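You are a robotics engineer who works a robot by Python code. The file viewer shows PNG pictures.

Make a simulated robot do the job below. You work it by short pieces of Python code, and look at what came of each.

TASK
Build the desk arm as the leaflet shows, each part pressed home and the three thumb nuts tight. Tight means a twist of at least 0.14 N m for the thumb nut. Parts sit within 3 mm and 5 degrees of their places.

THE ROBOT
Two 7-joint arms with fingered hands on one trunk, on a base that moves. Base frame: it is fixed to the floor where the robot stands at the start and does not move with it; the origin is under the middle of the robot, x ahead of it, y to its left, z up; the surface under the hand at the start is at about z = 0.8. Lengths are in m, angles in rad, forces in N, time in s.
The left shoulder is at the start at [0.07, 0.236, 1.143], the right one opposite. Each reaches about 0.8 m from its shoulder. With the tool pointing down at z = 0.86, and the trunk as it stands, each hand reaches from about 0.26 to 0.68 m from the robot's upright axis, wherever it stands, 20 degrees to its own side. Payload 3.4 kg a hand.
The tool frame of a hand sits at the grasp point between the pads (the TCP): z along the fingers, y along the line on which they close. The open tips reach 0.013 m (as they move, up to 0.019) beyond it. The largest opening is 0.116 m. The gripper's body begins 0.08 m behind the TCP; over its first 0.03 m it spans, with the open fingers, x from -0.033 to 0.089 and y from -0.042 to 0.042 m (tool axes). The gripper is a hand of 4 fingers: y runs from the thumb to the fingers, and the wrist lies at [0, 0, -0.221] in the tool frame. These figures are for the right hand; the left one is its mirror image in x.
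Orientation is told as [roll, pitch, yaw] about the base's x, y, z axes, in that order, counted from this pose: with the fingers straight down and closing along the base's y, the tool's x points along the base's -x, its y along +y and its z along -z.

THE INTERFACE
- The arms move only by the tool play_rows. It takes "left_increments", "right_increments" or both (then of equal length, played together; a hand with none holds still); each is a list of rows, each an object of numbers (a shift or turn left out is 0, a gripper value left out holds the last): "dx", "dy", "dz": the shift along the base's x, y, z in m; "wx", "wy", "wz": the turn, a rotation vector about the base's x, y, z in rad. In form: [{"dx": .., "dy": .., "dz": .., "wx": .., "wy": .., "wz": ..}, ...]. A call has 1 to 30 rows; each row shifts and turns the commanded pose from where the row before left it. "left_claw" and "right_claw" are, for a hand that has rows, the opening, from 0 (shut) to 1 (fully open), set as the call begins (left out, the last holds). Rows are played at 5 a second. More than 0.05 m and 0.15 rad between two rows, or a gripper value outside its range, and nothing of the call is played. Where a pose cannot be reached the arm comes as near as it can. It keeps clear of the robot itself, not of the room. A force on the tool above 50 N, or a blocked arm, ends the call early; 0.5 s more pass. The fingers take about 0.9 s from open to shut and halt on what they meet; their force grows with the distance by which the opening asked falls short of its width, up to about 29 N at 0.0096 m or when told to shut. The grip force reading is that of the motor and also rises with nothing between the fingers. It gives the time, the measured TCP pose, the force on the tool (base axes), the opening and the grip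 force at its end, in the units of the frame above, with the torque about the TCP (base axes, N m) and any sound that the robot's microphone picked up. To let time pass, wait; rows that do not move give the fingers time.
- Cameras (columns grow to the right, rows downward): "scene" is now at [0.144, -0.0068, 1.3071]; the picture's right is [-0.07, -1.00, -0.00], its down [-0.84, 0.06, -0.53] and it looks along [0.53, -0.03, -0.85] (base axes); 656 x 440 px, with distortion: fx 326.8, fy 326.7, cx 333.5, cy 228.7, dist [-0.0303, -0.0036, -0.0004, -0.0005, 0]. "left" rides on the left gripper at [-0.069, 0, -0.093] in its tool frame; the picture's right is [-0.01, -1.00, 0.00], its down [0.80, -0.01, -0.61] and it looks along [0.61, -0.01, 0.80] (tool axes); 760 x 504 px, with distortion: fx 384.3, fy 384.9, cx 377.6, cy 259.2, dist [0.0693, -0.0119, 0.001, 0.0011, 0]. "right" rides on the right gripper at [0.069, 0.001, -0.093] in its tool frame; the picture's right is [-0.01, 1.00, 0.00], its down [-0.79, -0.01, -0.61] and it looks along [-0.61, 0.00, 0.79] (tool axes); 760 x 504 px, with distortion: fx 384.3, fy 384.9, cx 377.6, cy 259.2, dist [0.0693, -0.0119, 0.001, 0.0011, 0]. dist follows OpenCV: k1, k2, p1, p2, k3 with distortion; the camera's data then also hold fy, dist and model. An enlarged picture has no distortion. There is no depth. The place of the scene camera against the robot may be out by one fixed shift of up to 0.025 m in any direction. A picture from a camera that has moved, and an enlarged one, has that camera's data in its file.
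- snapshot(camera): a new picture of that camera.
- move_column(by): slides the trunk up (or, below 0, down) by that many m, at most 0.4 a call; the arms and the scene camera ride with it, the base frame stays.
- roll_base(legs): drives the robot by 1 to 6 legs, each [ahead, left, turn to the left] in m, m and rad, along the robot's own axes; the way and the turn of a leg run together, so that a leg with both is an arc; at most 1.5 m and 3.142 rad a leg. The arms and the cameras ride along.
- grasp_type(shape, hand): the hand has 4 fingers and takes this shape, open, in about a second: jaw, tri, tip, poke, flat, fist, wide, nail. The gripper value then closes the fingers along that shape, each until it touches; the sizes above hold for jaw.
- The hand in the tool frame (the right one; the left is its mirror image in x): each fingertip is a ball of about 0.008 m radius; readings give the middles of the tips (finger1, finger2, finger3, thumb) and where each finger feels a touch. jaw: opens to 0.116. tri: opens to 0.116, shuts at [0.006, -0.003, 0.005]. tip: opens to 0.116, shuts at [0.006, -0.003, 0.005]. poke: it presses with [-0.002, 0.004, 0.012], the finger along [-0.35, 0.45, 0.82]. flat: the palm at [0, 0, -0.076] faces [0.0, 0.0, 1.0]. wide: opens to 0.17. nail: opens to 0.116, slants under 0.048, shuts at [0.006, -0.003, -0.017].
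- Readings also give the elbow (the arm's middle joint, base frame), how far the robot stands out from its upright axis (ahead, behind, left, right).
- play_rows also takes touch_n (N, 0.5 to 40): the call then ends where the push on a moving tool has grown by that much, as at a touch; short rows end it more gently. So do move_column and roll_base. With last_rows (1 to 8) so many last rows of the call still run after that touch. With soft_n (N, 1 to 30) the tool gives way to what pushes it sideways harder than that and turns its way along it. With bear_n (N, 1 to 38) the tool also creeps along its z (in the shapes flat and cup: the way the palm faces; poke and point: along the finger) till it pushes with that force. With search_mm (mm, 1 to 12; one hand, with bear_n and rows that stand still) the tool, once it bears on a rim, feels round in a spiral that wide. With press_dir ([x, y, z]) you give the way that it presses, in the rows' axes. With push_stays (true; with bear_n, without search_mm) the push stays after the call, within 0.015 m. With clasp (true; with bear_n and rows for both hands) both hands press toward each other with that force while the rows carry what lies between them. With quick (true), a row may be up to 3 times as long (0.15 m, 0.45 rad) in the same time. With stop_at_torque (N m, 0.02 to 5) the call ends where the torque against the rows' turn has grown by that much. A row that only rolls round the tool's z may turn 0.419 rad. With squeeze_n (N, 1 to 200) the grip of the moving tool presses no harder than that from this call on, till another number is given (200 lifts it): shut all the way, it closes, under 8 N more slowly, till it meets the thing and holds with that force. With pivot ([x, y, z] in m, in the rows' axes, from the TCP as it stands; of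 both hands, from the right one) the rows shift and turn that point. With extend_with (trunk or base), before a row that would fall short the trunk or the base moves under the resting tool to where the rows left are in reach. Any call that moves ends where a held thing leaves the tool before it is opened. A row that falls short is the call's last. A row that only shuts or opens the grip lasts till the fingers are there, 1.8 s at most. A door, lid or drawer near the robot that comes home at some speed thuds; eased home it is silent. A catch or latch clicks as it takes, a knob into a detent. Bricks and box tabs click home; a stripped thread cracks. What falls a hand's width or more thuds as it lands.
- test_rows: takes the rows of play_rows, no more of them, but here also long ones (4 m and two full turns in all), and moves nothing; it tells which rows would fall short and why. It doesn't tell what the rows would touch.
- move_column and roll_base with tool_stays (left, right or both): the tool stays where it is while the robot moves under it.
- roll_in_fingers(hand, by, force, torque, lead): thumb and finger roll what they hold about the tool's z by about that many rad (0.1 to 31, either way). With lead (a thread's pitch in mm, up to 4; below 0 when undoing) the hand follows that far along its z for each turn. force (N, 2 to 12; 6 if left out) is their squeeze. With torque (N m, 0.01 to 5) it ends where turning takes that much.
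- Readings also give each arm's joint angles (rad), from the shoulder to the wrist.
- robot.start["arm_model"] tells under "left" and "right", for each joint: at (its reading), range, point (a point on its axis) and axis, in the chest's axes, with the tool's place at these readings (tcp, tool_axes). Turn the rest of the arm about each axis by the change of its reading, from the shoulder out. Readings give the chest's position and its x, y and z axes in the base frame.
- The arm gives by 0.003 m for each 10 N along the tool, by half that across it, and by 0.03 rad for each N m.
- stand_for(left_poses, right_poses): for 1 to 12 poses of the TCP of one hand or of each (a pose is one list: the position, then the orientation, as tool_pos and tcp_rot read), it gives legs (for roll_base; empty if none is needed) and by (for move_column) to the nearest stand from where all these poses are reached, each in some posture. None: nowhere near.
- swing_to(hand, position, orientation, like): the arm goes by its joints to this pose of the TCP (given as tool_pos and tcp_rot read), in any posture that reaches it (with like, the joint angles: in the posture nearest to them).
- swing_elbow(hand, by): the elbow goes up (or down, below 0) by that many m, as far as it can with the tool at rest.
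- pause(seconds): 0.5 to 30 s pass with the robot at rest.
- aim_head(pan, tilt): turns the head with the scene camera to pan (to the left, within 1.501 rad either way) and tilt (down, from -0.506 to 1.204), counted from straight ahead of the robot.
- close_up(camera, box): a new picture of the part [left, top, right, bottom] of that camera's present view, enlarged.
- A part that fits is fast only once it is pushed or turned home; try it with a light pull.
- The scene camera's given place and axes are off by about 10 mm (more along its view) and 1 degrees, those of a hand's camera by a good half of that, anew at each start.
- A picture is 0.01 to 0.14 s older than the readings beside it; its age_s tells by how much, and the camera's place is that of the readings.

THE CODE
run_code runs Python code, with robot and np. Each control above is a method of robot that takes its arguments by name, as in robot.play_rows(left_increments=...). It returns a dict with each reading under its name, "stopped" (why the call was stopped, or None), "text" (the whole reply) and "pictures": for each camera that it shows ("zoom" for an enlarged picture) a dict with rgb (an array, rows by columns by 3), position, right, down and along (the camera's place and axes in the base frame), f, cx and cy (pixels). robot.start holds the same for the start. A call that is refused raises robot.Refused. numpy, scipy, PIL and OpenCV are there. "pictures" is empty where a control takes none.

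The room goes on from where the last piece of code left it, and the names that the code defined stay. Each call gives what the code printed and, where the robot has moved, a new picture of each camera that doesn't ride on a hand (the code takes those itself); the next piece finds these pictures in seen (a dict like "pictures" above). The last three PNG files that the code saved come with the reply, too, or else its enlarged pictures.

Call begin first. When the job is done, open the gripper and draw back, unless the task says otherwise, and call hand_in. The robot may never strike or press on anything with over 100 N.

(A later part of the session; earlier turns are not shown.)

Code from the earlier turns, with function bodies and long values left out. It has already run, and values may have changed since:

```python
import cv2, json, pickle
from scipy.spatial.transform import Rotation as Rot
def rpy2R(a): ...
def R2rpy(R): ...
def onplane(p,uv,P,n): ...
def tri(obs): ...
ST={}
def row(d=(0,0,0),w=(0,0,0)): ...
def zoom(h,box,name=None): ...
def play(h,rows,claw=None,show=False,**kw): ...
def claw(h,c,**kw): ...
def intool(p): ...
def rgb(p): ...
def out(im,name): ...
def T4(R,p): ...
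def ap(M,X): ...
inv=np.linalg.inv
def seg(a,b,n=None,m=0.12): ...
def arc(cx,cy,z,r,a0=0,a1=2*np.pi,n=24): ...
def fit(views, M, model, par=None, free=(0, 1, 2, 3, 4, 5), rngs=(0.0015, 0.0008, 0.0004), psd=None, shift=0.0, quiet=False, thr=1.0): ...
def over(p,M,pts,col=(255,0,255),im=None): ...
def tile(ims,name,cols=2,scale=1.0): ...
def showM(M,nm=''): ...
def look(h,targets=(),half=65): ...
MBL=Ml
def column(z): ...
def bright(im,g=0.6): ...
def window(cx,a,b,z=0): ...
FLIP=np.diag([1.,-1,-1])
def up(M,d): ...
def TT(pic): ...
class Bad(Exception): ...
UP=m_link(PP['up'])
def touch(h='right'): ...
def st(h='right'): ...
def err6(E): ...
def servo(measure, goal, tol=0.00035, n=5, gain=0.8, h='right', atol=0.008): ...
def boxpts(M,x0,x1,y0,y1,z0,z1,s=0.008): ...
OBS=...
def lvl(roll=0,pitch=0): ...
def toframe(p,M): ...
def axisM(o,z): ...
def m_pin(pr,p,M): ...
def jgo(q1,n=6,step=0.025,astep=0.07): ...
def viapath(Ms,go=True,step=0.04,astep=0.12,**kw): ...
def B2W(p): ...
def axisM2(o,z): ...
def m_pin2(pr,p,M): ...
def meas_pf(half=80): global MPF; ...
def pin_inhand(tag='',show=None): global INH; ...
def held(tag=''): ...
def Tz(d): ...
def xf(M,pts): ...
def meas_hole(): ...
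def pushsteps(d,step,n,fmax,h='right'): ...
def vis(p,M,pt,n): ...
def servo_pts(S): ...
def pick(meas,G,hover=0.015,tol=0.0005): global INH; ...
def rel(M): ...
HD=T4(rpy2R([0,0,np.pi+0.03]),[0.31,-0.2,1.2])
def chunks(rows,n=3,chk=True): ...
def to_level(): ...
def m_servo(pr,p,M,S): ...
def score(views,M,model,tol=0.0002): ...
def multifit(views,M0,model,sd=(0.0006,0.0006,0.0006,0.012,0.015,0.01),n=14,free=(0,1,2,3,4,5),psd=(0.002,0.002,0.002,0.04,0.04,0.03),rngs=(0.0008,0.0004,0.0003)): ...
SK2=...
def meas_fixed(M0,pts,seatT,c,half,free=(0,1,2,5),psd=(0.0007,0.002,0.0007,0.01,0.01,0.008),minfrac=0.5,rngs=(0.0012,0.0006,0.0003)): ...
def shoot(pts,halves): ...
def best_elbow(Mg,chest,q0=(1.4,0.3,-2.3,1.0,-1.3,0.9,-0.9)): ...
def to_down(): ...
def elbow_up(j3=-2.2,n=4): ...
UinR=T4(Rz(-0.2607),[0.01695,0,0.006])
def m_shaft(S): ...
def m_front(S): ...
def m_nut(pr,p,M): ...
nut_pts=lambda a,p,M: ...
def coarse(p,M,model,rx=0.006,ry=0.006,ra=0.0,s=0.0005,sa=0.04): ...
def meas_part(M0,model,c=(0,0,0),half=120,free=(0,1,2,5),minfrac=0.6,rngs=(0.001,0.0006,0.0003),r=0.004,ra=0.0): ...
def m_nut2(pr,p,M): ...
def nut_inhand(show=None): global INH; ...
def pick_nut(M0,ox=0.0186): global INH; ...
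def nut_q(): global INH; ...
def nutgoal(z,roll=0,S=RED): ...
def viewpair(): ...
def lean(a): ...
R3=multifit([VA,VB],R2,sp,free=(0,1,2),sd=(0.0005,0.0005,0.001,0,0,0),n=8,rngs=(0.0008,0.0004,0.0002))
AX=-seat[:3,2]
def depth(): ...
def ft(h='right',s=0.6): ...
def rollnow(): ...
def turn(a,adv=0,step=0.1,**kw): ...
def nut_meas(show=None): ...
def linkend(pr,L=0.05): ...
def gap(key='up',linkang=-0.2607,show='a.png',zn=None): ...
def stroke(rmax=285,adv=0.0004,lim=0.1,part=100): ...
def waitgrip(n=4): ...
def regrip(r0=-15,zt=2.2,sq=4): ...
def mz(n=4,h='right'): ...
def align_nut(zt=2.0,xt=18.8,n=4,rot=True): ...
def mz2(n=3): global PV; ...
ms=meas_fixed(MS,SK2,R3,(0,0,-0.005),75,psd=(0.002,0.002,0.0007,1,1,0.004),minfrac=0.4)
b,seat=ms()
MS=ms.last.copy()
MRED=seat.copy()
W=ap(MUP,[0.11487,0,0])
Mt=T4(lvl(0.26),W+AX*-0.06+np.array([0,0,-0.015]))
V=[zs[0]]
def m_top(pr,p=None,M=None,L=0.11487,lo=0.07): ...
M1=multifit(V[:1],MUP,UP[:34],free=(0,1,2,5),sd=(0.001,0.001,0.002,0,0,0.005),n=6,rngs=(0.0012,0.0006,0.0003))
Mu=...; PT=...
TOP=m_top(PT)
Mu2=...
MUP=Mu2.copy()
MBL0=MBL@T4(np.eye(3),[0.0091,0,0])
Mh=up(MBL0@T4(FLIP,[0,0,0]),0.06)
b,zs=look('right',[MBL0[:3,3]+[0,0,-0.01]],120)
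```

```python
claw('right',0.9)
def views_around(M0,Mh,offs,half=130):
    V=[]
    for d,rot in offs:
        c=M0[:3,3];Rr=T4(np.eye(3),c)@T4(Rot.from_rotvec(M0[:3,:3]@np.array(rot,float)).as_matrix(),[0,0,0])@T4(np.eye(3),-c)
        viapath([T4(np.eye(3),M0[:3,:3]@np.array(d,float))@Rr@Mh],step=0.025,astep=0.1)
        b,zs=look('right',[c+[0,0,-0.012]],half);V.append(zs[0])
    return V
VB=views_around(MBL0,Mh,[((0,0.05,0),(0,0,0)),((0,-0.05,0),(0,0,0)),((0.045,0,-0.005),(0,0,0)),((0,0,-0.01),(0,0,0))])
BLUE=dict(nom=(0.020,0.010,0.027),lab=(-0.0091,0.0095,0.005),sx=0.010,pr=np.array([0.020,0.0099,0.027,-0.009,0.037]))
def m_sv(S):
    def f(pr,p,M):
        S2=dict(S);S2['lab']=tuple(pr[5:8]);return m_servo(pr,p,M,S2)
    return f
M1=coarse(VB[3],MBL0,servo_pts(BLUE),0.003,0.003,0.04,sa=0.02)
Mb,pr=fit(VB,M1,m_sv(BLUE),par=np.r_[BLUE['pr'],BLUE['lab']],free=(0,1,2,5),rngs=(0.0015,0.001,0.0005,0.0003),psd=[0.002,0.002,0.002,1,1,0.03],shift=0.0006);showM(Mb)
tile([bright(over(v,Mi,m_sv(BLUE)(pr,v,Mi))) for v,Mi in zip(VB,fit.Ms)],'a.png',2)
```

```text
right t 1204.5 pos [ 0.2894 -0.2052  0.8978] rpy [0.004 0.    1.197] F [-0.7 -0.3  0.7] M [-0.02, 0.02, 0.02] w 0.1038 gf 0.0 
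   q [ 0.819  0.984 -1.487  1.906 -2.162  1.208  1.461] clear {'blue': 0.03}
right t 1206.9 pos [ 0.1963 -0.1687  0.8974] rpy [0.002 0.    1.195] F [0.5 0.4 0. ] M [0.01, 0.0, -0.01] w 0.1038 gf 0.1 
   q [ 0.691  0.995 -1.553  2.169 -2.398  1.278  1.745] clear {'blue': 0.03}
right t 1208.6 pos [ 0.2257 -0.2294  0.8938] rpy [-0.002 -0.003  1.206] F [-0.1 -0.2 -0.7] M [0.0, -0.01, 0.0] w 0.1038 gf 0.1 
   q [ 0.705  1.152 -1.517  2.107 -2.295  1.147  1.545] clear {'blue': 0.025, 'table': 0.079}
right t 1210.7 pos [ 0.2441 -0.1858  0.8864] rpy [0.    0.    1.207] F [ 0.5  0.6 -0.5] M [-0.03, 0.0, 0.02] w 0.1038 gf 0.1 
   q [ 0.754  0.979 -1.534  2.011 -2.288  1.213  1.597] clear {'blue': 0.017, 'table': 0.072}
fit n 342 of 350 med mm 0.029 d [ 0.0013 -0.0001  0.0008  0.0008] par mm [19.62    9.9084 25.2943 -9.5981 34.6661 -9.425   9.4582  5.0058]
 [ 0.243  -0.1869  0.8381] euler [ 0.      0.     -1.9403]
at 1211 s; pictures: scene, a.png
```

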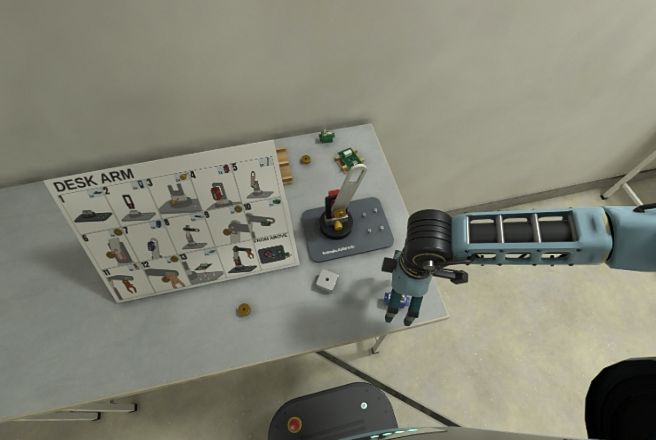

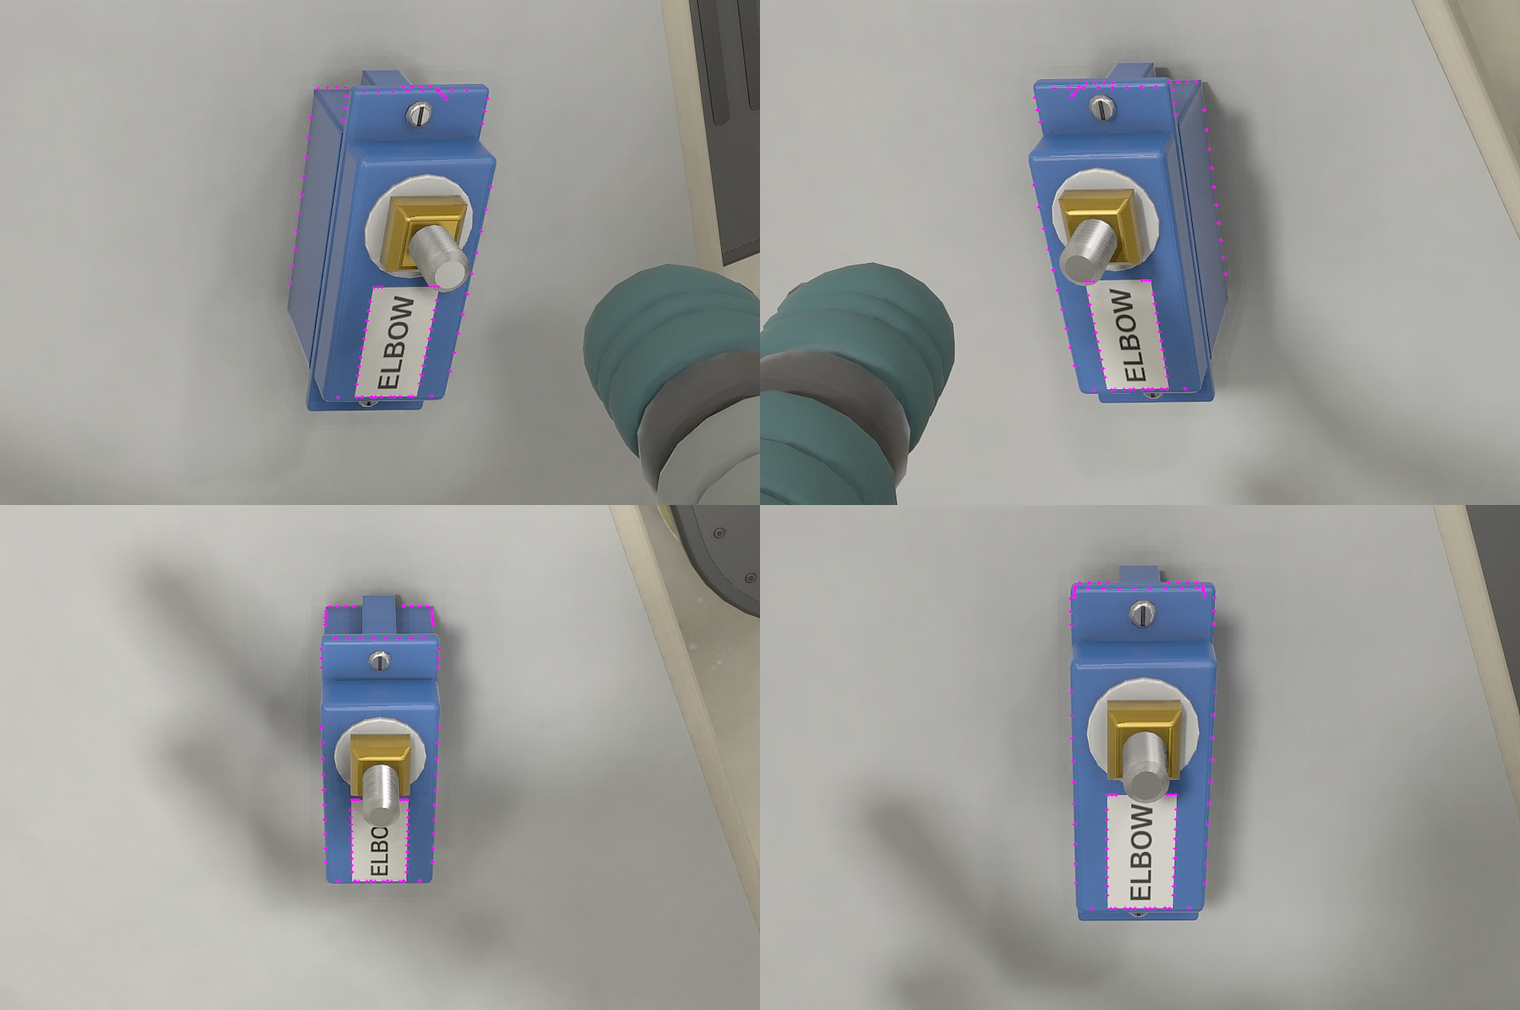

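```python
VL=[toframe(v,Mi) for v,Mi in zip(VB,fit.Ms)]
def T2(a,b): 
    r=tri([(VL[0],np.array(a,float)),(VL[1],np.array(b,float))]);r=r[0] if isinstance(r,tuple) else r;return (np.array(r)*1000).round(2)
print('top+x',T2((352,157),(269,153)),T2((496,157),(412,153)))
print('top-x',T2((322,400),(320,393)),T2((446,400),(441,393)))
print('fl+x',T2((352,86),(274,80)),T2((489,86),(410,80)))
print('fl-x',T2((307,410),(339,402)),T2((423,410),(454,402)))
print('stud',T2((449,275),(316,269)))
print('rib bottom',T2((362,70),(357,63)),T2((399,70),(393,63)))
print('bottom',onplane(VL[0],(314,90),np.array([0,0.0099,0]),np.array([0,1,0]))*1000,onplane(VL[0],(288,308),np.array([0,0.0099,0]),np.array([0,1,0]))*1000)
print('bottom',onplane(VL[1],(441,81),np.array([0,-0.0099,0]),np.array([0,1,0]))*1000,onplane(VL[1],(468,295),np.array([0,-0.0099,0]),np.array([0,1,0]))*1000)
print([ (v['position']*1000).round(1) for v in VL])
tile([cv2.resize(rgb(VB[i])[40:430,250:530],None,fx=2.2,fy=2.2,interpolation=cv2.INTER_CUBIC) for i in(0,1)],'a.png',2)
```

```text
top+x [18.8  10.17 -2.88] [ 18.4  -10.52  -3.07]
top-x [-20.02   9.87  -0.86] [-20.08 -10.08  -0.42]
fl+x [ 26.73   9.71 -10.4 ] [ 26.36 -10.12 -10.54]
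fl-x [-26.89   9.93  -9.4 ] [-27.23 -10.03  -9.45]
stud [ 9.75  0.23 17.43]
rib bottom [ 23.06   2.89 -32.51] [ 23.02  -3.04 -32.31]
bottom [ 19.4005   9.9    -34.0917] [-19.5597   9.9    -33.9665]
bottom [ 19.372   -9.9    -35.5051] [-19.4738  -9.9    -35.3399]
[array([ 74. ,  52.6, 160.3]), array([ 74.6, -47.3, 161.7]), array([119.7,   1.8, 156.5]), array([ 72.2,   4.4, 148.6])]
at 1211 s; pictures: a.png
```

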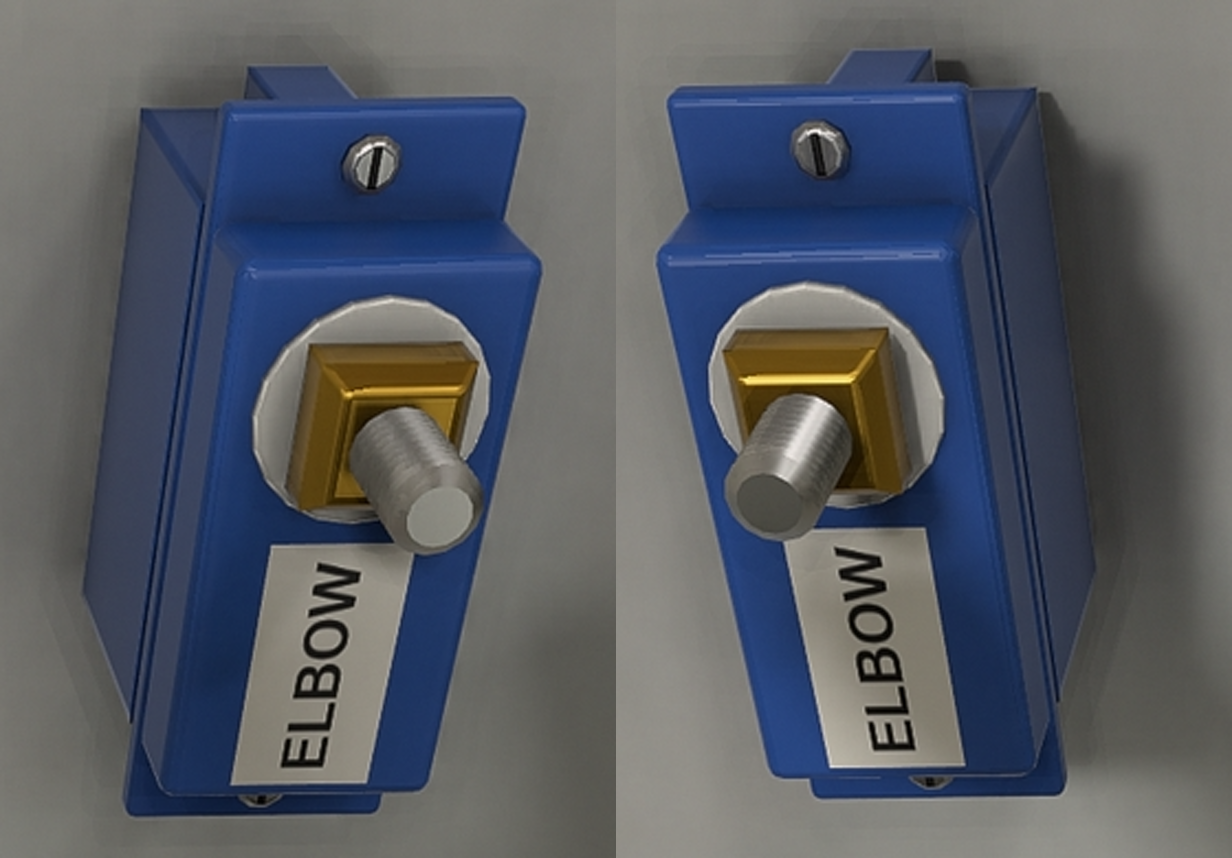

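```python
def m_sv2(pr,p=None,M=None):
    a,b,fa,fz,lx,la,lb,rx,rz,rb,sx,sz=pr
    o=[seg((lx-la,g*lb,0),(lx+la,g*lb,0),10) for g in(1,-1)]+[seg((lx-la,-lb,0),(lx-la,lb,0),6)]
    c=np.array([0.07,0,0.1]) if p is None else ap(inv(M),p['position'])
    for g in(1,-1):
        if c[1]*g<0.01: o+=[seg((-a,g*b,-0.0006),(a,g*b,-0.0006),10),seg((a+0.001,g*b,fz-0.0006),(fa,g*b,fz-0.0006),4),seg((-a,g*0.0055,-0.0004),(-a,g*b,-0.0004),2)]
    o+=[seg((fa,-b,fz-0.0022),(fa,b,fz-0.0022),10),seg((rx,-rb,rz),(rx,rb,rz),6),arc(sx,0,sz,0.002,n=10)]
    return np.vstack(o)
p0=np.array([19.9,10,26.9,-9.5,-9.3,9.5,5,23.1,-32.4,3,9.9,16.6])/1000
Mb2,PB=fit(VB,Mb@T4(np.eye(3),[-0.0001,0,0]),m_sv2,par=p0,free=(1,2,5),rngs=(0.0006,0.0004,0.0003),psd=[0.002,0.002,0.002,1,1,0.03],shift=0.0006)
tile([bright(over(v,Mi,m_sv2(PB,v,Mi))) for v,Mi in zip(VB,fit.Ms)],'a.png',2);showM(Mb2)
```

```text
fit n 229 of 304 med mm 0.030 d [-0.0001 -0.0019 -0.0007] par mm [  20.623     9.9207   26.3291   -8.6526  -78.6791  -58.8893    5.1173   23.057   -31.3604 -146.5318    9.137    17.4909]
 [ 0.243  -0.1867  0.8362] euler [ 0.     0.    -1.941]
at 1211 s; pictures: a.png
```

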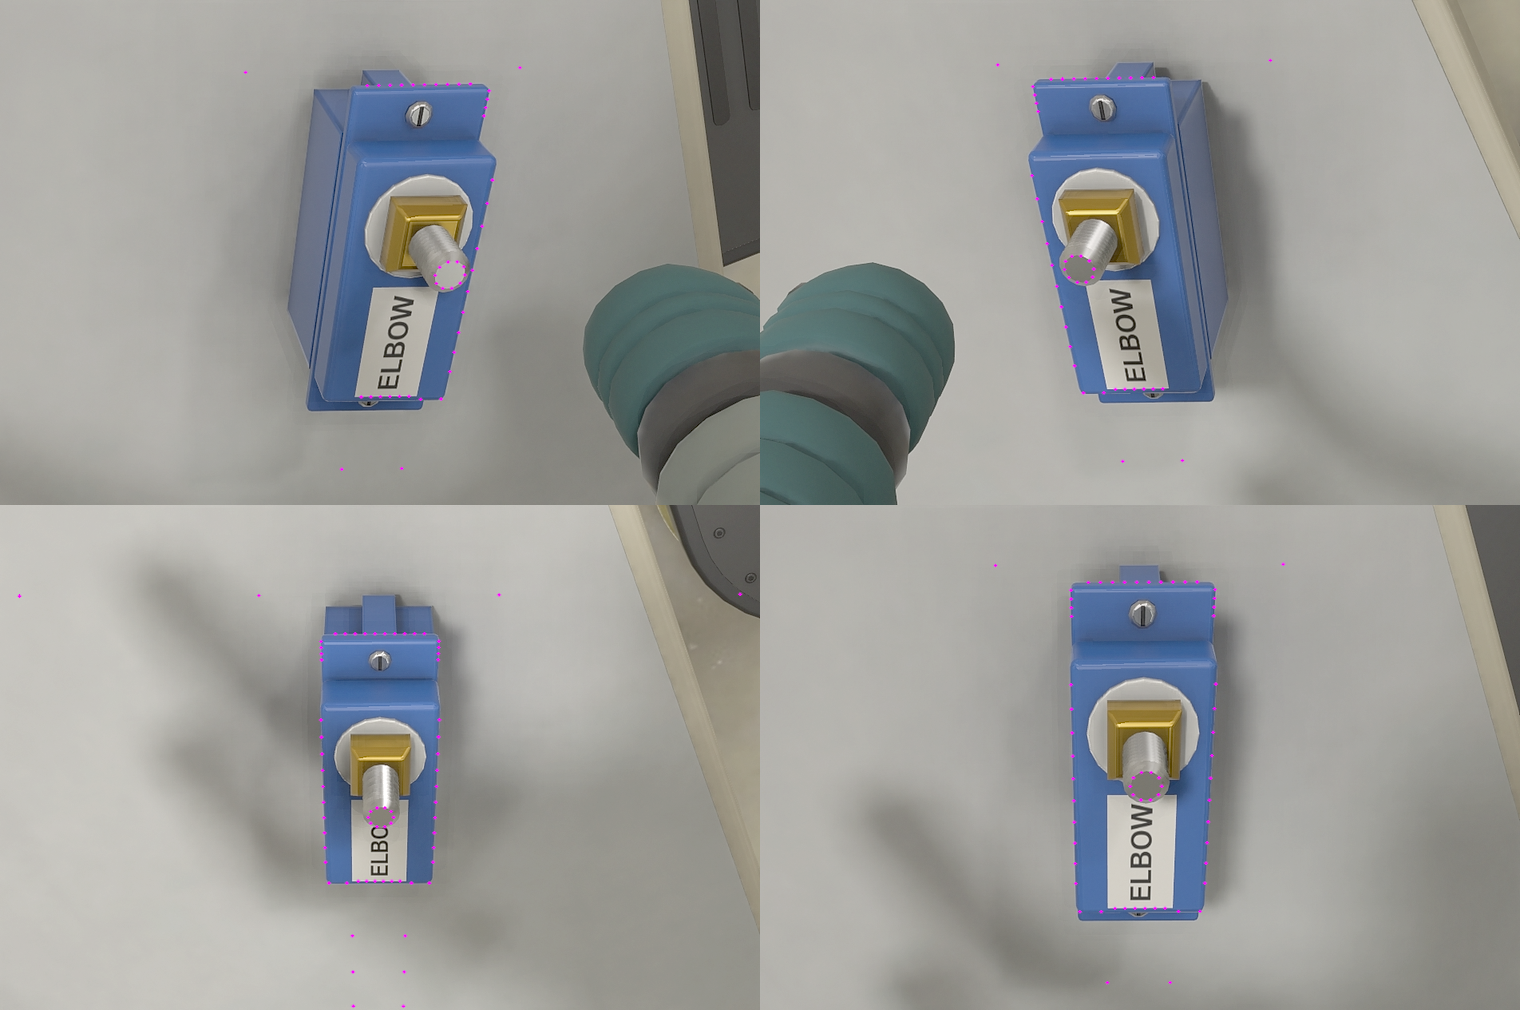

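```python
def subp(model,p0,idx):
    def full(x):
        q=p0.copy();q[idx]=x;return q
    return (lambda x,p,M:model(full(x),p,M)),p0[idx].copy(),full
md,x0,full=subp(m_sv2,p0,[0,1,2,4,6,7,10,11])
Mo=T4(np.eye(3),[-0.0001,0,0])
_,x=fit(VL,Mo,md,par=x0,free=(5,),rngs=(0.0005,0.0004,0.0003),psd=[1,1,1,1,1,0.0001]);PB=full(x);print(PB*1000)
tile([bright(over(v,Mo,m_sv2(PB,v,Mo))) for v in VL],'a.png',2)
```

```text
fit n 295 of 304 med mm 0.035 d [-0.] par mm [19.6168  9.8134 26.3381 -9.2899  5.0058 22.9823  9.6673 17.0505]
[ 19.6168   9.8134  26.3381  -9.5     -9.2899   9.5      5.0058  22.9823 -32.4      3.       9.6673  17.0505]
at 1211 s; pictures: a.png
```

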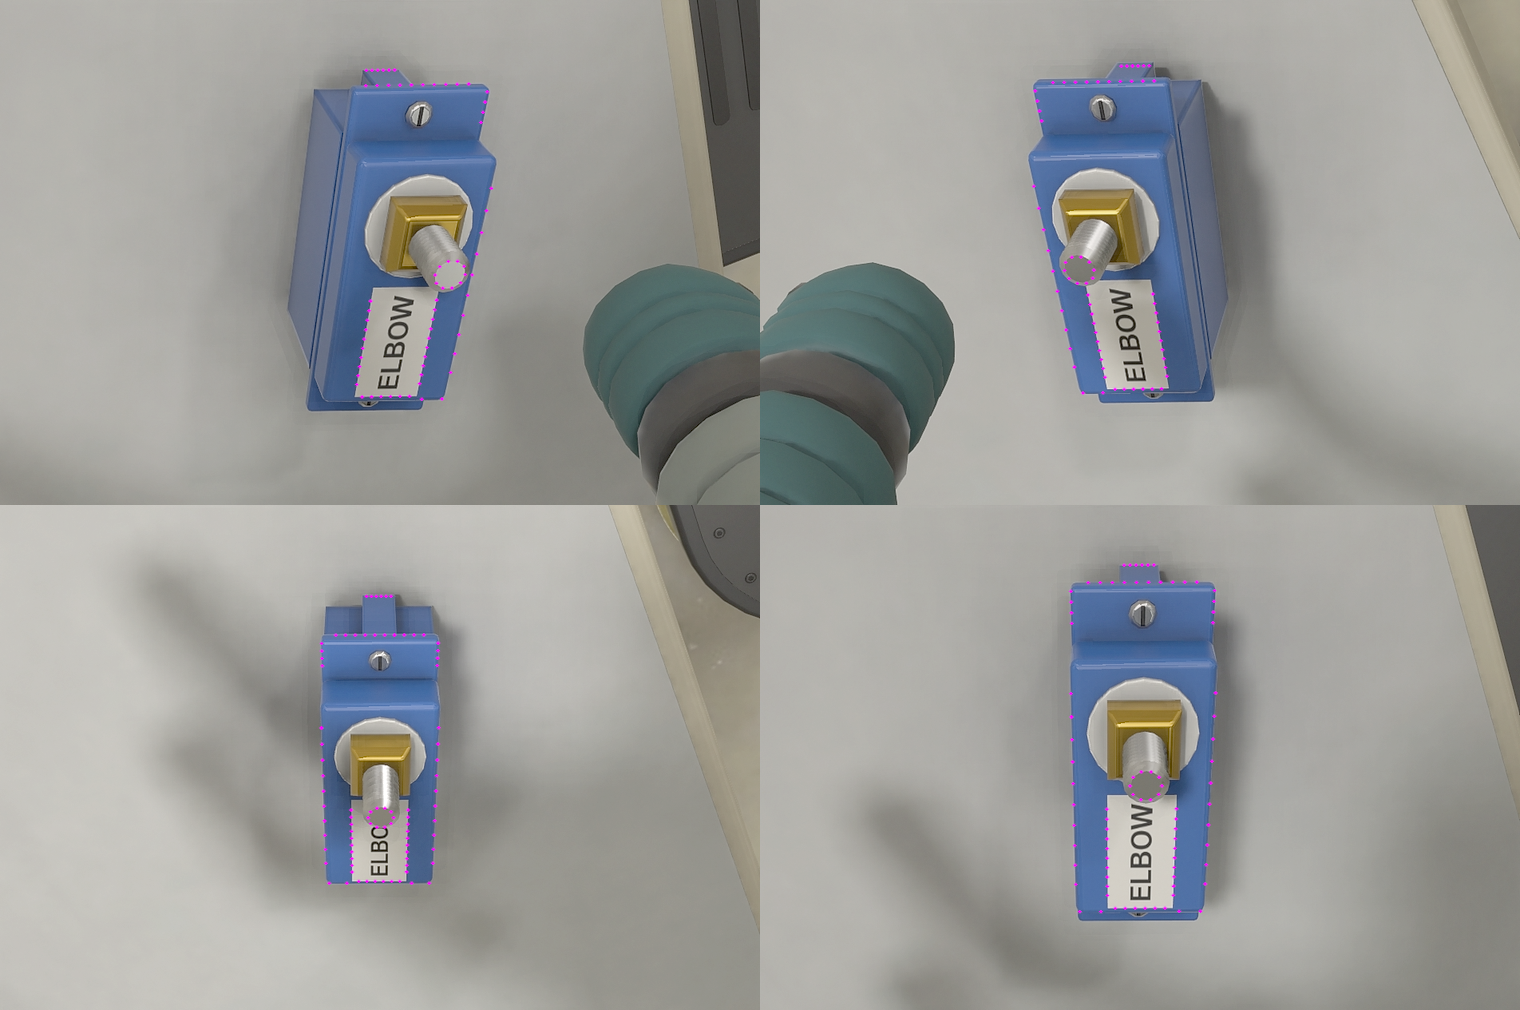

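```python
bpts=lambda a,p,M:m_sv2(PB,p,M)
MBLUE=Mb@Mo;MBLUE[2,3]=0.8376
claw('right',0.36)
mbl=meas_part(MBLUE,bpts,c=(0,0,-0.008),half=130,r=0.002)
b,M=pick(mbl,T4(FLIP,[0,0,-0.002]),hover=0.022,tol=0.0004)
INH=inv(TT(b))@M;showM(INH@T4(FLIP,[0,0,0]),'before');mbl.show('b.png')
claw('right',0.0,squeeze_n=12);waitgrip();st();touch();print(ST['right_fingertips'])
def inh2(model,box,show='a.png',**kw):
    global INH
    p=intool(zoom('right',box));M=multifit([p],INH,model,n=8,**kw);INH=M;print('   in tool',err6(M@T4(FLIP,[0,0,0])),'t',ST['time'])
    if show: out(bright(over(p,M,model(0,p,M) if callable(model) else model)),show)
    return p
SB=[220,110,540,322]
inh2(bpts,SB)
```

```text
good 77 of 84
   good 82 of 84
   err mm/deg [ 0.66 -0.24 21.64 -0.19 -0.11 -0.29] F [ 1.3 -1.5  0. ]
   good 77 of 78
   err mm/deg [-0.12  0.31  0.29  0.24 -0.1   0.33] F [-0.3 -0.1 -0.1]
   q [ 0.686  0.895 -1.56   1.85  -2.356  1.115  1.583] clear {'blue': -0.005, 'table': 0.022}
before [ 0.0001  0.0003 -0.0017] euler [-0.0041 -0.0018  0.0057]
right t 1220.2 pos [ 0.2422 -0.1869  0.8365] rpy [-0.004  0.003  1.207] F [-0.4  0.5  0.1] M [-0.02, -0.02, -0.03] w 0.0158 gf 11.5 
   touch [[0.0183, 0.01, 0.0049], [-0.0188, 0.0102, 0.0036], [-0.0184, -0.0093, 0.0035], [0.0175, -0.0096, 0.0035]]
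[[0.0189, 0.0162, 0.0055], [-0.0191, 0.0142, 0.0045], [-0.0191, -0.0153, 0.0051], [0.0177, -0.0148, 0.0048]]
   score 67.1 [-0.12  0.11  0.45  0.32  0.06 -0.32]
   score 67.0 [-0.12  0.11  0.46  0.35  0.07 -0.32]
   score 66.3 [-0.11  0.11  0.44  0.26  0.11 -0.34]
   in tool [ 0.    0.2  -2.16  0.09 -0.16  0.65] t 1220.2
at 1220 s; pictures: scene, b.png, a.png
```

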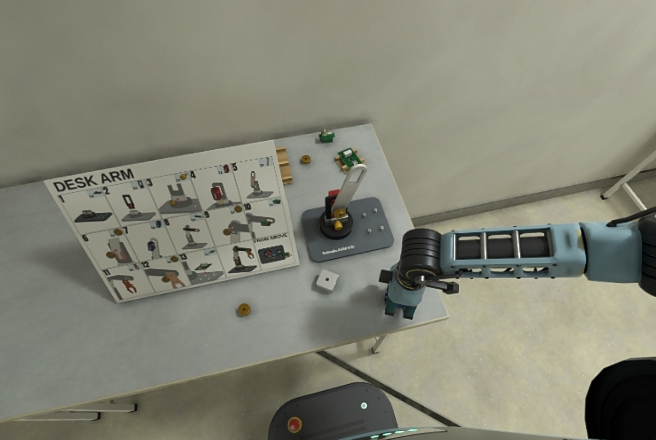

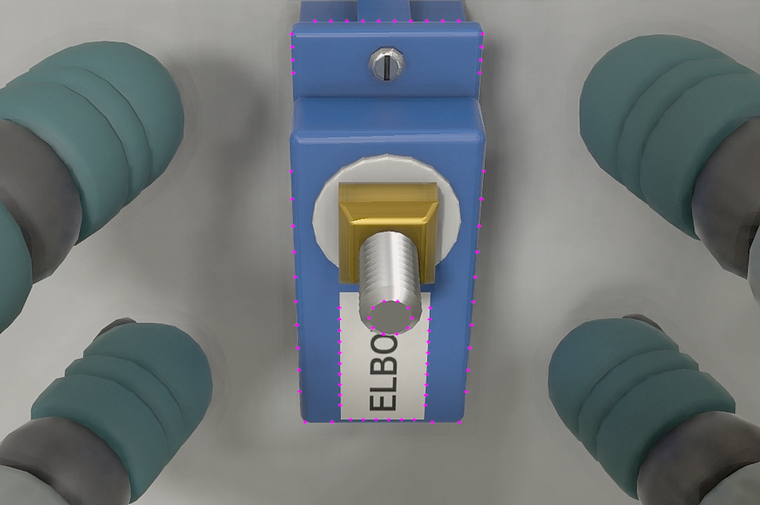

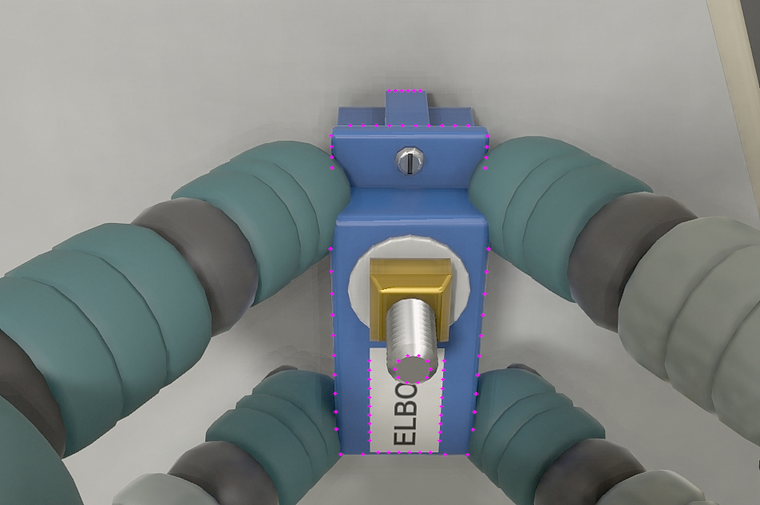

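```python
HOLD=True;OBS.pop('blue',None)
play('right',[row((0,0,0.004))]*3);held();inh2(bpts,SB,None)
for i in range(3):
    play('right',[row((0,0.01,0.008))]*3+[row((0,0.01,0),(0,0,0.08))]*2+[row((0,-0.01,0),(0,0,-0.08))]*2+[row((0,-0.01,-0.008))]*3);held();inh2(bpts,SB)
st();touch()
```

```text
score 67.4 [ 0.04 -0.01  0.06  0.02 -0.05 -0.06]
   score 67.4 [ 0.04 -0.01  0.03  0.04 -0.01 -0.07]
   score 66.7 [ 0.03 -0.01  0.06  0.01 -0.09 -0.06]
   in tool [ 0.04  0.21 -2.22  0.1  -0.11  0.71] t 1221.2
   score 66.8 [-0.08 -0.01 -0.08  0.04 -0.04 -0.01]
   score 66.6 [-0.09 -0.   -0.08  0.03 -0.06  0.01]
   score 66.6 [-0.09 -0.01 -0.08  0.06 -0.06  0.  ]
   in tool [-0.05  0.22 -2.14  0.15 -0.06  0.72] t 1223.8
   score 69.1 [ 0.11  0.    0.07 -0.17  0.34  0.19]
   score 69.1 [ 0.11 -0.    0.05 -0.17  0.34  0.19]
   score 69.1 [ 0.12  0.    0.07 -0.17  0.35  0.19]
   in tool [ 0.07  0.22 -2.21 -0.02 -0.41  0.53] t 1226.2
   score 69.1 [-0.01 -0.   -0.03  0.01  0.    0.01]
   score 69.0 [-0.03 -0.   -0.06  0.04 -0.    0.01]
   score 68.9 [ 0.01 -0.    0.02  0.02  0.03  0.  ]
   in tool [ 0.06  0.22 -2.18 -0.01 -0.41  0.52] t 1228.8
right t 1228.8 pos [ 0.243  -0.1866  0.8476] rpy [0.    0.003 1.208] F [-0.3  0.  -0.8] M [-0.01, -0.01, -0.01] w 0.0149 gf 12.1 
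   touch [[0.0182, 0.0097, 0.0043], [-0.0195, 0.0094, 0.0037], [-0.0182, -0.0102, 0.0044], [0.0179, -0.0103, 0.0038]]
at 1229 s; pictures: scene, a.png
```

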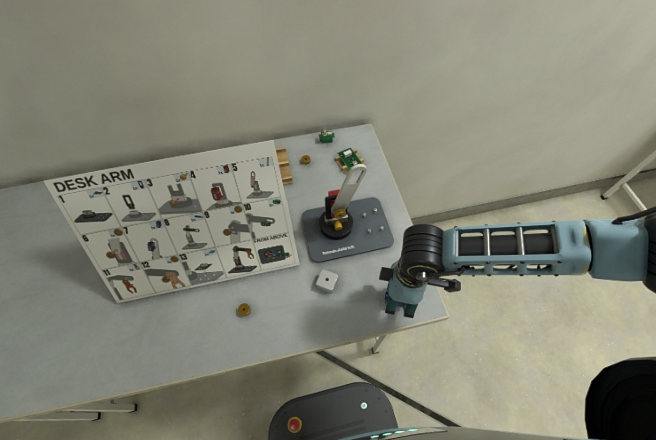

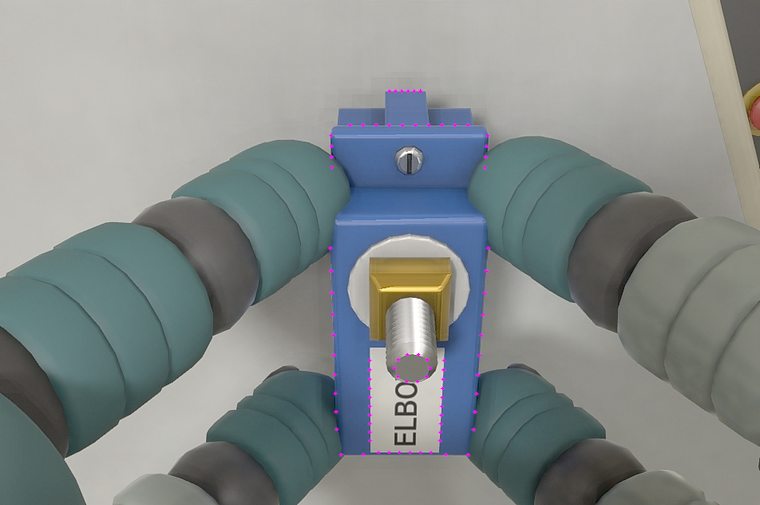

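```python
play('right',[row((0,0,0.02))]*4);held()
viapath([T4(rpy2R([0,0,2.2]),[0.27,-0.2,1.08]),rel(HD)],step=0.035,astep=0.12);held()
to_level();held()
WIN=T4(np.eye(3),[0.11487,0,0])
Mt=MUP@WIN@Tz(0.085)@inv(INH);showM(Mt)
viapath([T4(lvl(),[0.34,-0.25,1.06]),Mt],step=0.03);held()
inh2(bpts,SB,'b.png')
mw=meas_fixed(MUP,TOP,WIN,(0.115,0,0),140,psd=(0.0015,0.002,0.003,1,1,0.01),minfrac=0.4)
b,seat=mw();print(err6(inv(MUP)@mw.last));mw.show('a.png',bpts)
```

```text
right t 1234.0 pos [ 0.3024 -0.2786  1.2193] rpy [-0.005  0.001 -3.13 ] F [-0.5  0.3 -1.8] M [0.0, 0.01, 0.04] w 0.0149 gf 12.0 
   q [ 1.36   1.332 -1.063  2.169 -1.436  1.843 -0.667] clear {}
right t 1235.0 pos [ 0.3051 -0.2758  1.2196] rpy [ 0.005 -0.001 -3.121] F [-0.4  0.1 -1.7] M [-0.02, 0.01, -0.02] w 0.0149 gf 12.4 
   q [ 1.361  1.318 -1.065  2.168 -1.443  1.852 -0.663] clear {}
right t 1236.6 pos [ 0.3211 -0.3289  1.1604] rpy [-0.001  0.398 -3.074] F [-0.4  0.1 -1.4] M [0.04, 0.01, 0.01] w 0.0149 gf 12.1 
   q [ 1.246  1.782 -1.253  2.424 -1.784  1.208 -0.862] clear {}
    [ 1.154  1.689 -1.395  2.309 -1.649  0.644 -1.175]
    [ 1.047  1.592 -1.518  2.175 -1.478  0.077 -1.524]
    [ 0.88   1.506 -1.566  2.065 -1.297 -0.466 -1.885]
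    [ 0.724  1.414 -1.632  1.927 -1.199 -1.009 -2.189]
right t 1244.1 pos [ 0.4397 -0.3485  1.0788] rel.level [-0.009  -0.0023  0.003 ] F [-0.7 -0.8 -0.1] M [0.01, -0.04, -0.03] w 0.0149 gf 12.0 
 [ 0.3498 -0.1272  1.0257] euler [-1.4326 -1.3086 -1.635 ]
right t 1247.2 pos [ 0.3532 -0.1272  1.0264] rel.level [-0.0149  0.0352  0.2544] F [-0.7  0.1 -0.1] M [0.0, 0.0, -0.01] w 0.0149 gf 12.2 
   q [ 0.504  0.792 -1.684  1.927 -1.182 -1.484 -2.45 ] clear {'up': 0.067}
   score 66.5 [-0.05  0.07 -0.27  0.5   0.25  0.41]
   score 66.5 [-0.07  0.07 -0.3   0.52  0.26  0.42]
   score 66.5 [-0.06  0.07 -0.29  0.49  0.25  0.41]
   in tool [ 0.01  0.15 -1.91  0.49 -0.65  0.11] t 1247.2
   good 60 of 84
[-0.19 -0.76  0.33  0.    0.    0.25]
at 1248 s; pictures: scene, b.png, a.png
```

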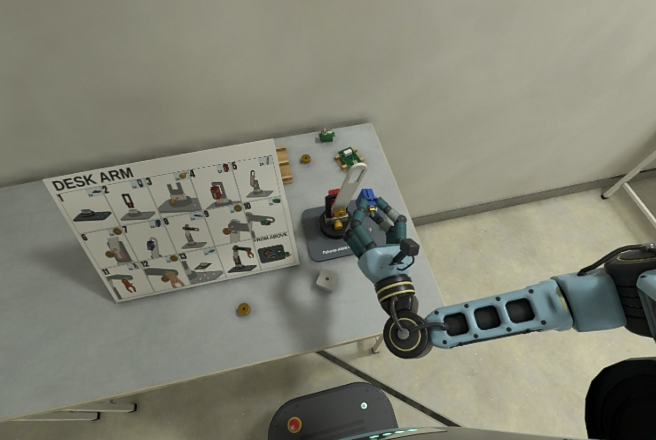

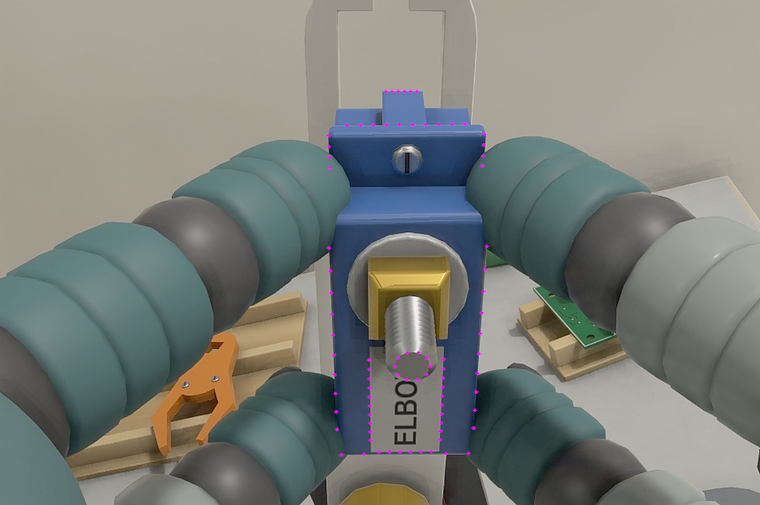

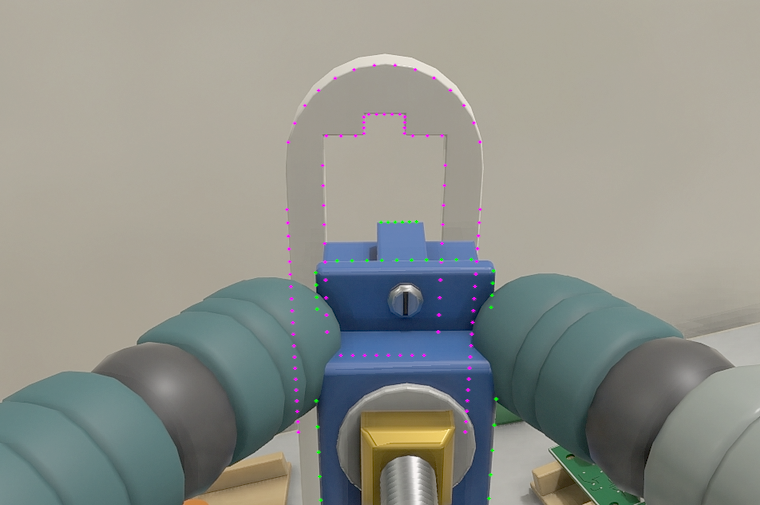

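```python
TOP2=TOP[TOP[:,0]>0.121]
MUP=mw.last.copy()
mw=meas_fixed(MUP,TOP,WIN,(0.125,0,0),110,psd=(0.0015,0.002,0.001,1,1,0.006),minfrac=0.3)
b,seat=servo(mw,Tz(0.085),tol=0.0005,n=2)
mw=meas_fixed(MUP,TOP2,WIN,(0.130,0,0),90,psd=(0.0015,0.002,0.001,1,1,0.003),minfrac=0.4)
b,seat=servo(mw,Tz(0.0555),tol=0.0005,n=2);print(err6(inv(MUP)@mw.last))
b,seat=servo(mw,Tz(0.0425),tol=0.00025,n=4);print(err6(inv(MUP)@mw.last))
mw.show('a.png',bpts)
```

```text
good 56 of 79
   err mm/deg [ 1.18 -1.54 -3.52  0.15  0.34  0.63] F [ 0.6  0.  -0.4]
   good 57 of 82
   err mm/deg [ 0.48 -0.96  0.42  0.36 -0.21  0.34] F [ 0.   0.  -0.5]
   good 61 of 79
   err mm/deg [-0.36  0.85  0.62 -0.27 -0.36  0.03] F [-0.3  0.8 -0.4]
   good 41 of 41
   err mm/deg [-0.35  0.85 29.93 -0.27 -0.36 -0.32] F [ 0.5 -0.5 -0.8]
   good 39 of 41
   err mm/deg [-0.03  1.2   0.36  0.1   0.32 -0.33] F [ 0.1  0.6 -0.1]
   good 39 of 41
   err mm/deg [-0.18 -0.24 -0.27  0.15  0.06  0.37] F [ 0.3  1.2 -0.1]
[-0.09 -0.08 -1.46  0.    0.   -0.14]
   good 39 of 41
   err mm/deg [-0.17 -0.19 12.8   0.15  0.06  0.33] F [ 0.8 -0.4 -0.5]
   good 34 of 38
   err mm/deg [-0.05 -0.21  0.2  -0.29 -0.14 -0.16] F [-0.4 -0.8 -1.5]
[-0.81  0.1  -0.56  0.    0.   -0.06]
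at 1257 s; pictures: scene, a.png
```

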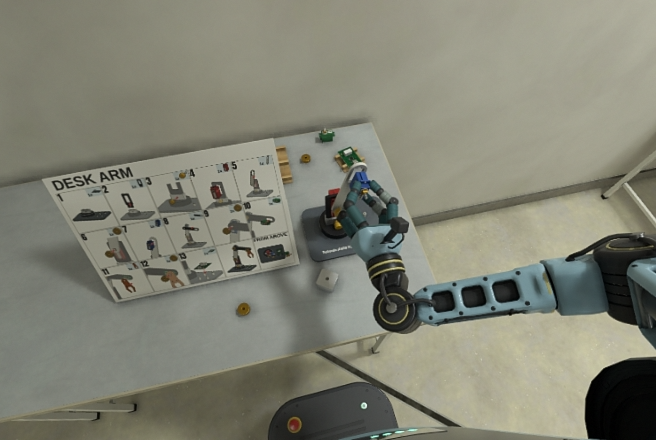

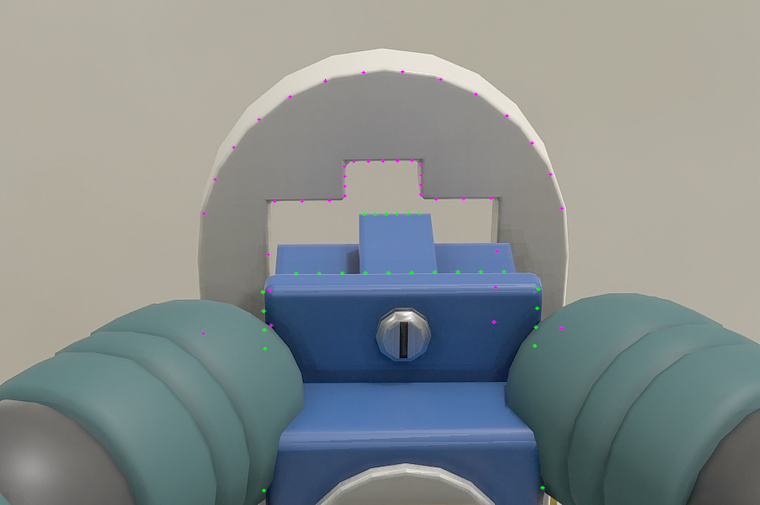

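```python
def m_sv3(pr,p=None,M=None,PP_=None):
    a,b,fa,fz,lx,la,lb,rx,rz,rb,sx,sz=PP_
    o=[m_sv2(PP_,p,M)]
    for g in(1,-1): o+=[seg((rx,g*rb,rz),(rx,g*rb,rz+0.011),8),seg((a,g*b,rz-0.002),(a,g*b,rz+0.003),4)]
    return np.vstack(o)
bp3=lambda a,p,M:m_sv3(0,p,M,PB)
p=inh2(bp3,[250,60,510,232],'b.png',sd=(0.0003,0.0003,0.0003,0.008,0.005,0.005),psd=(0.001,0.001,0.0003,0.02,0.005,0.01),rngs=(0.0005,0.0003,0.0002))
Ml0=inv(TT(b))@mw.last
Ml=multifit([p],Ml0,TOP2,free=(0,1,2,5),n=5,sd=(0.0003,0.0003,0.0005,0,0,0.001),psd=(0.002,0.002,0.001,1,1,0.002),rngs=(0.0005,0.0003,0.0002))
E=inv(Ml@WIN)@INH;print(err6(E),'bottom',ap(E,[0,0,-0.0376])*1000,'rib',ap(E,[0.023,0,-0.0376])*1000)
out(bright(over(p,Ml,TOP2,(0,255,0),over(p,INH,bp3(0,p,INH)))),'a.png')
```

```text
score 45.2 [ 0.39 -0.17  0.96 -0.02  0.19 -0.01]
   score 45.2 [ 0.38 -0.16  0.91 -0.01  0.2  -0.03]
   score 45.2 [ 0.35 -0.16  0.87 -0.02  0.18 -0.04]
   in tool [ 0.41  0.33 -2.86  0.48 -0.84  0.12] t 1257.3
   score 33.3 [ 0.04  0.01  0.13  0.   -0.    0.01]
   score 33.3 [ 0.05  0.06  0.16  0.    0.   -0.02]
   score 33.3 [ 0.07  0.16  0.22  0.   -0.   -0.06]
[ 0.3  -0.39 43.53 -0.3   0.05 -0.17] bottom [ 0.2649 -0.5912  5.9348] rib [23.2647 -0.6614  5.9146]
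at 1257 s; pictures: b.png, a.png
```

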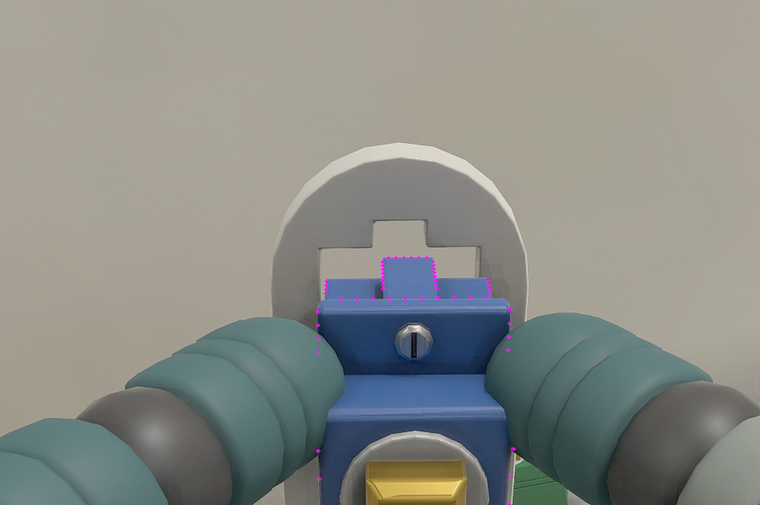

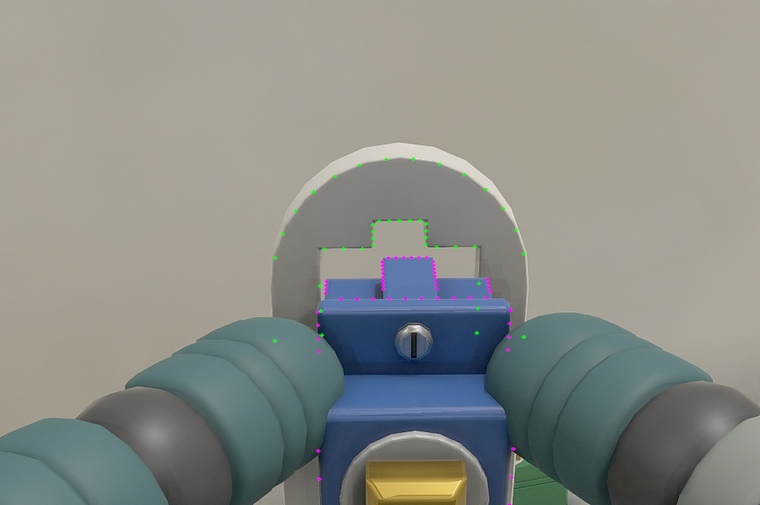

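```python
INH=INH@T4(np.eye(3),[-0.00035,0,-0.00078])
mw=meas_fixed(MUP,TOP2,WIN,(0.130,0,0),90,psd=(0.001,0.002,0.003,1,1,0.003),minfrac=0.3)
b,seat=mw();SE=seat.copy();AXL=-SE[:3,2]
def track(mw,tag=''):
    try:
        b,seat=mw();E=inv(seat)@TT(b)@INH;mw.M=mw.last.copy()
        print(tag,'rel',err6(E),'link moved',err6(inv(SE)@seat)[:3],'f',(SE[:3,:3].T@np.array(ST['right_mean force'])).round(1),extra_last());return E,seat
    except Bad as e: print(tag,'fit bad',ST['right_mean force']);return None,None
def extra_last(): return ST.get('heard','') if False else ''
play('right',[row(SE[:3,1]*0.00055)]);track(mw)
for k in range(6):
    r=play('right',[row(AXL*0.001)]*2,touch_n=3);E,s=track(mw,k)
    if E is None or r['stopped'] or (inv(SE)@s)[2,3]<-0.002: break
mw.show('a.png',bp3)
```

```text
good 35 of 38
   good 35 of 38
 rel [-0.01 -0.41 43.02 -0.3   0.05 -0.17] link moved [-0.03 -0.01  0.02] f [-0.3 -0.3  0.1] 
   good 35 of 38
0 rel [ 0.11  0.07 40.89 -0.28  0.03 -0.11] link moved [ 1.02 -0.43 -0.81] f [-0.4  0.1 -0.3] 
   good 34 of 38
1 rel [-0.11  0.33 39.06 -0.28  0.02 -0.04] link moved [ 0.4  -0.11 -0.48] f [-0.2 -0.  -0. ] 
   good 36 of 38
2 rel [-0.31  0.54 37.37 -0.28  0.05 -0.06] link moved [1.16 0.22 0.25] f [-0.5 -0.2 -0.3] 
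   good 35 of 38
3 rel [-0.91  0.61 38.74 -0.23  0.05  0.  ] link moved [ 1.4   0.09 -3.94] f [ 0.1 -0.1  0.1]
at 1264 s; pictures: scene, a.png
```

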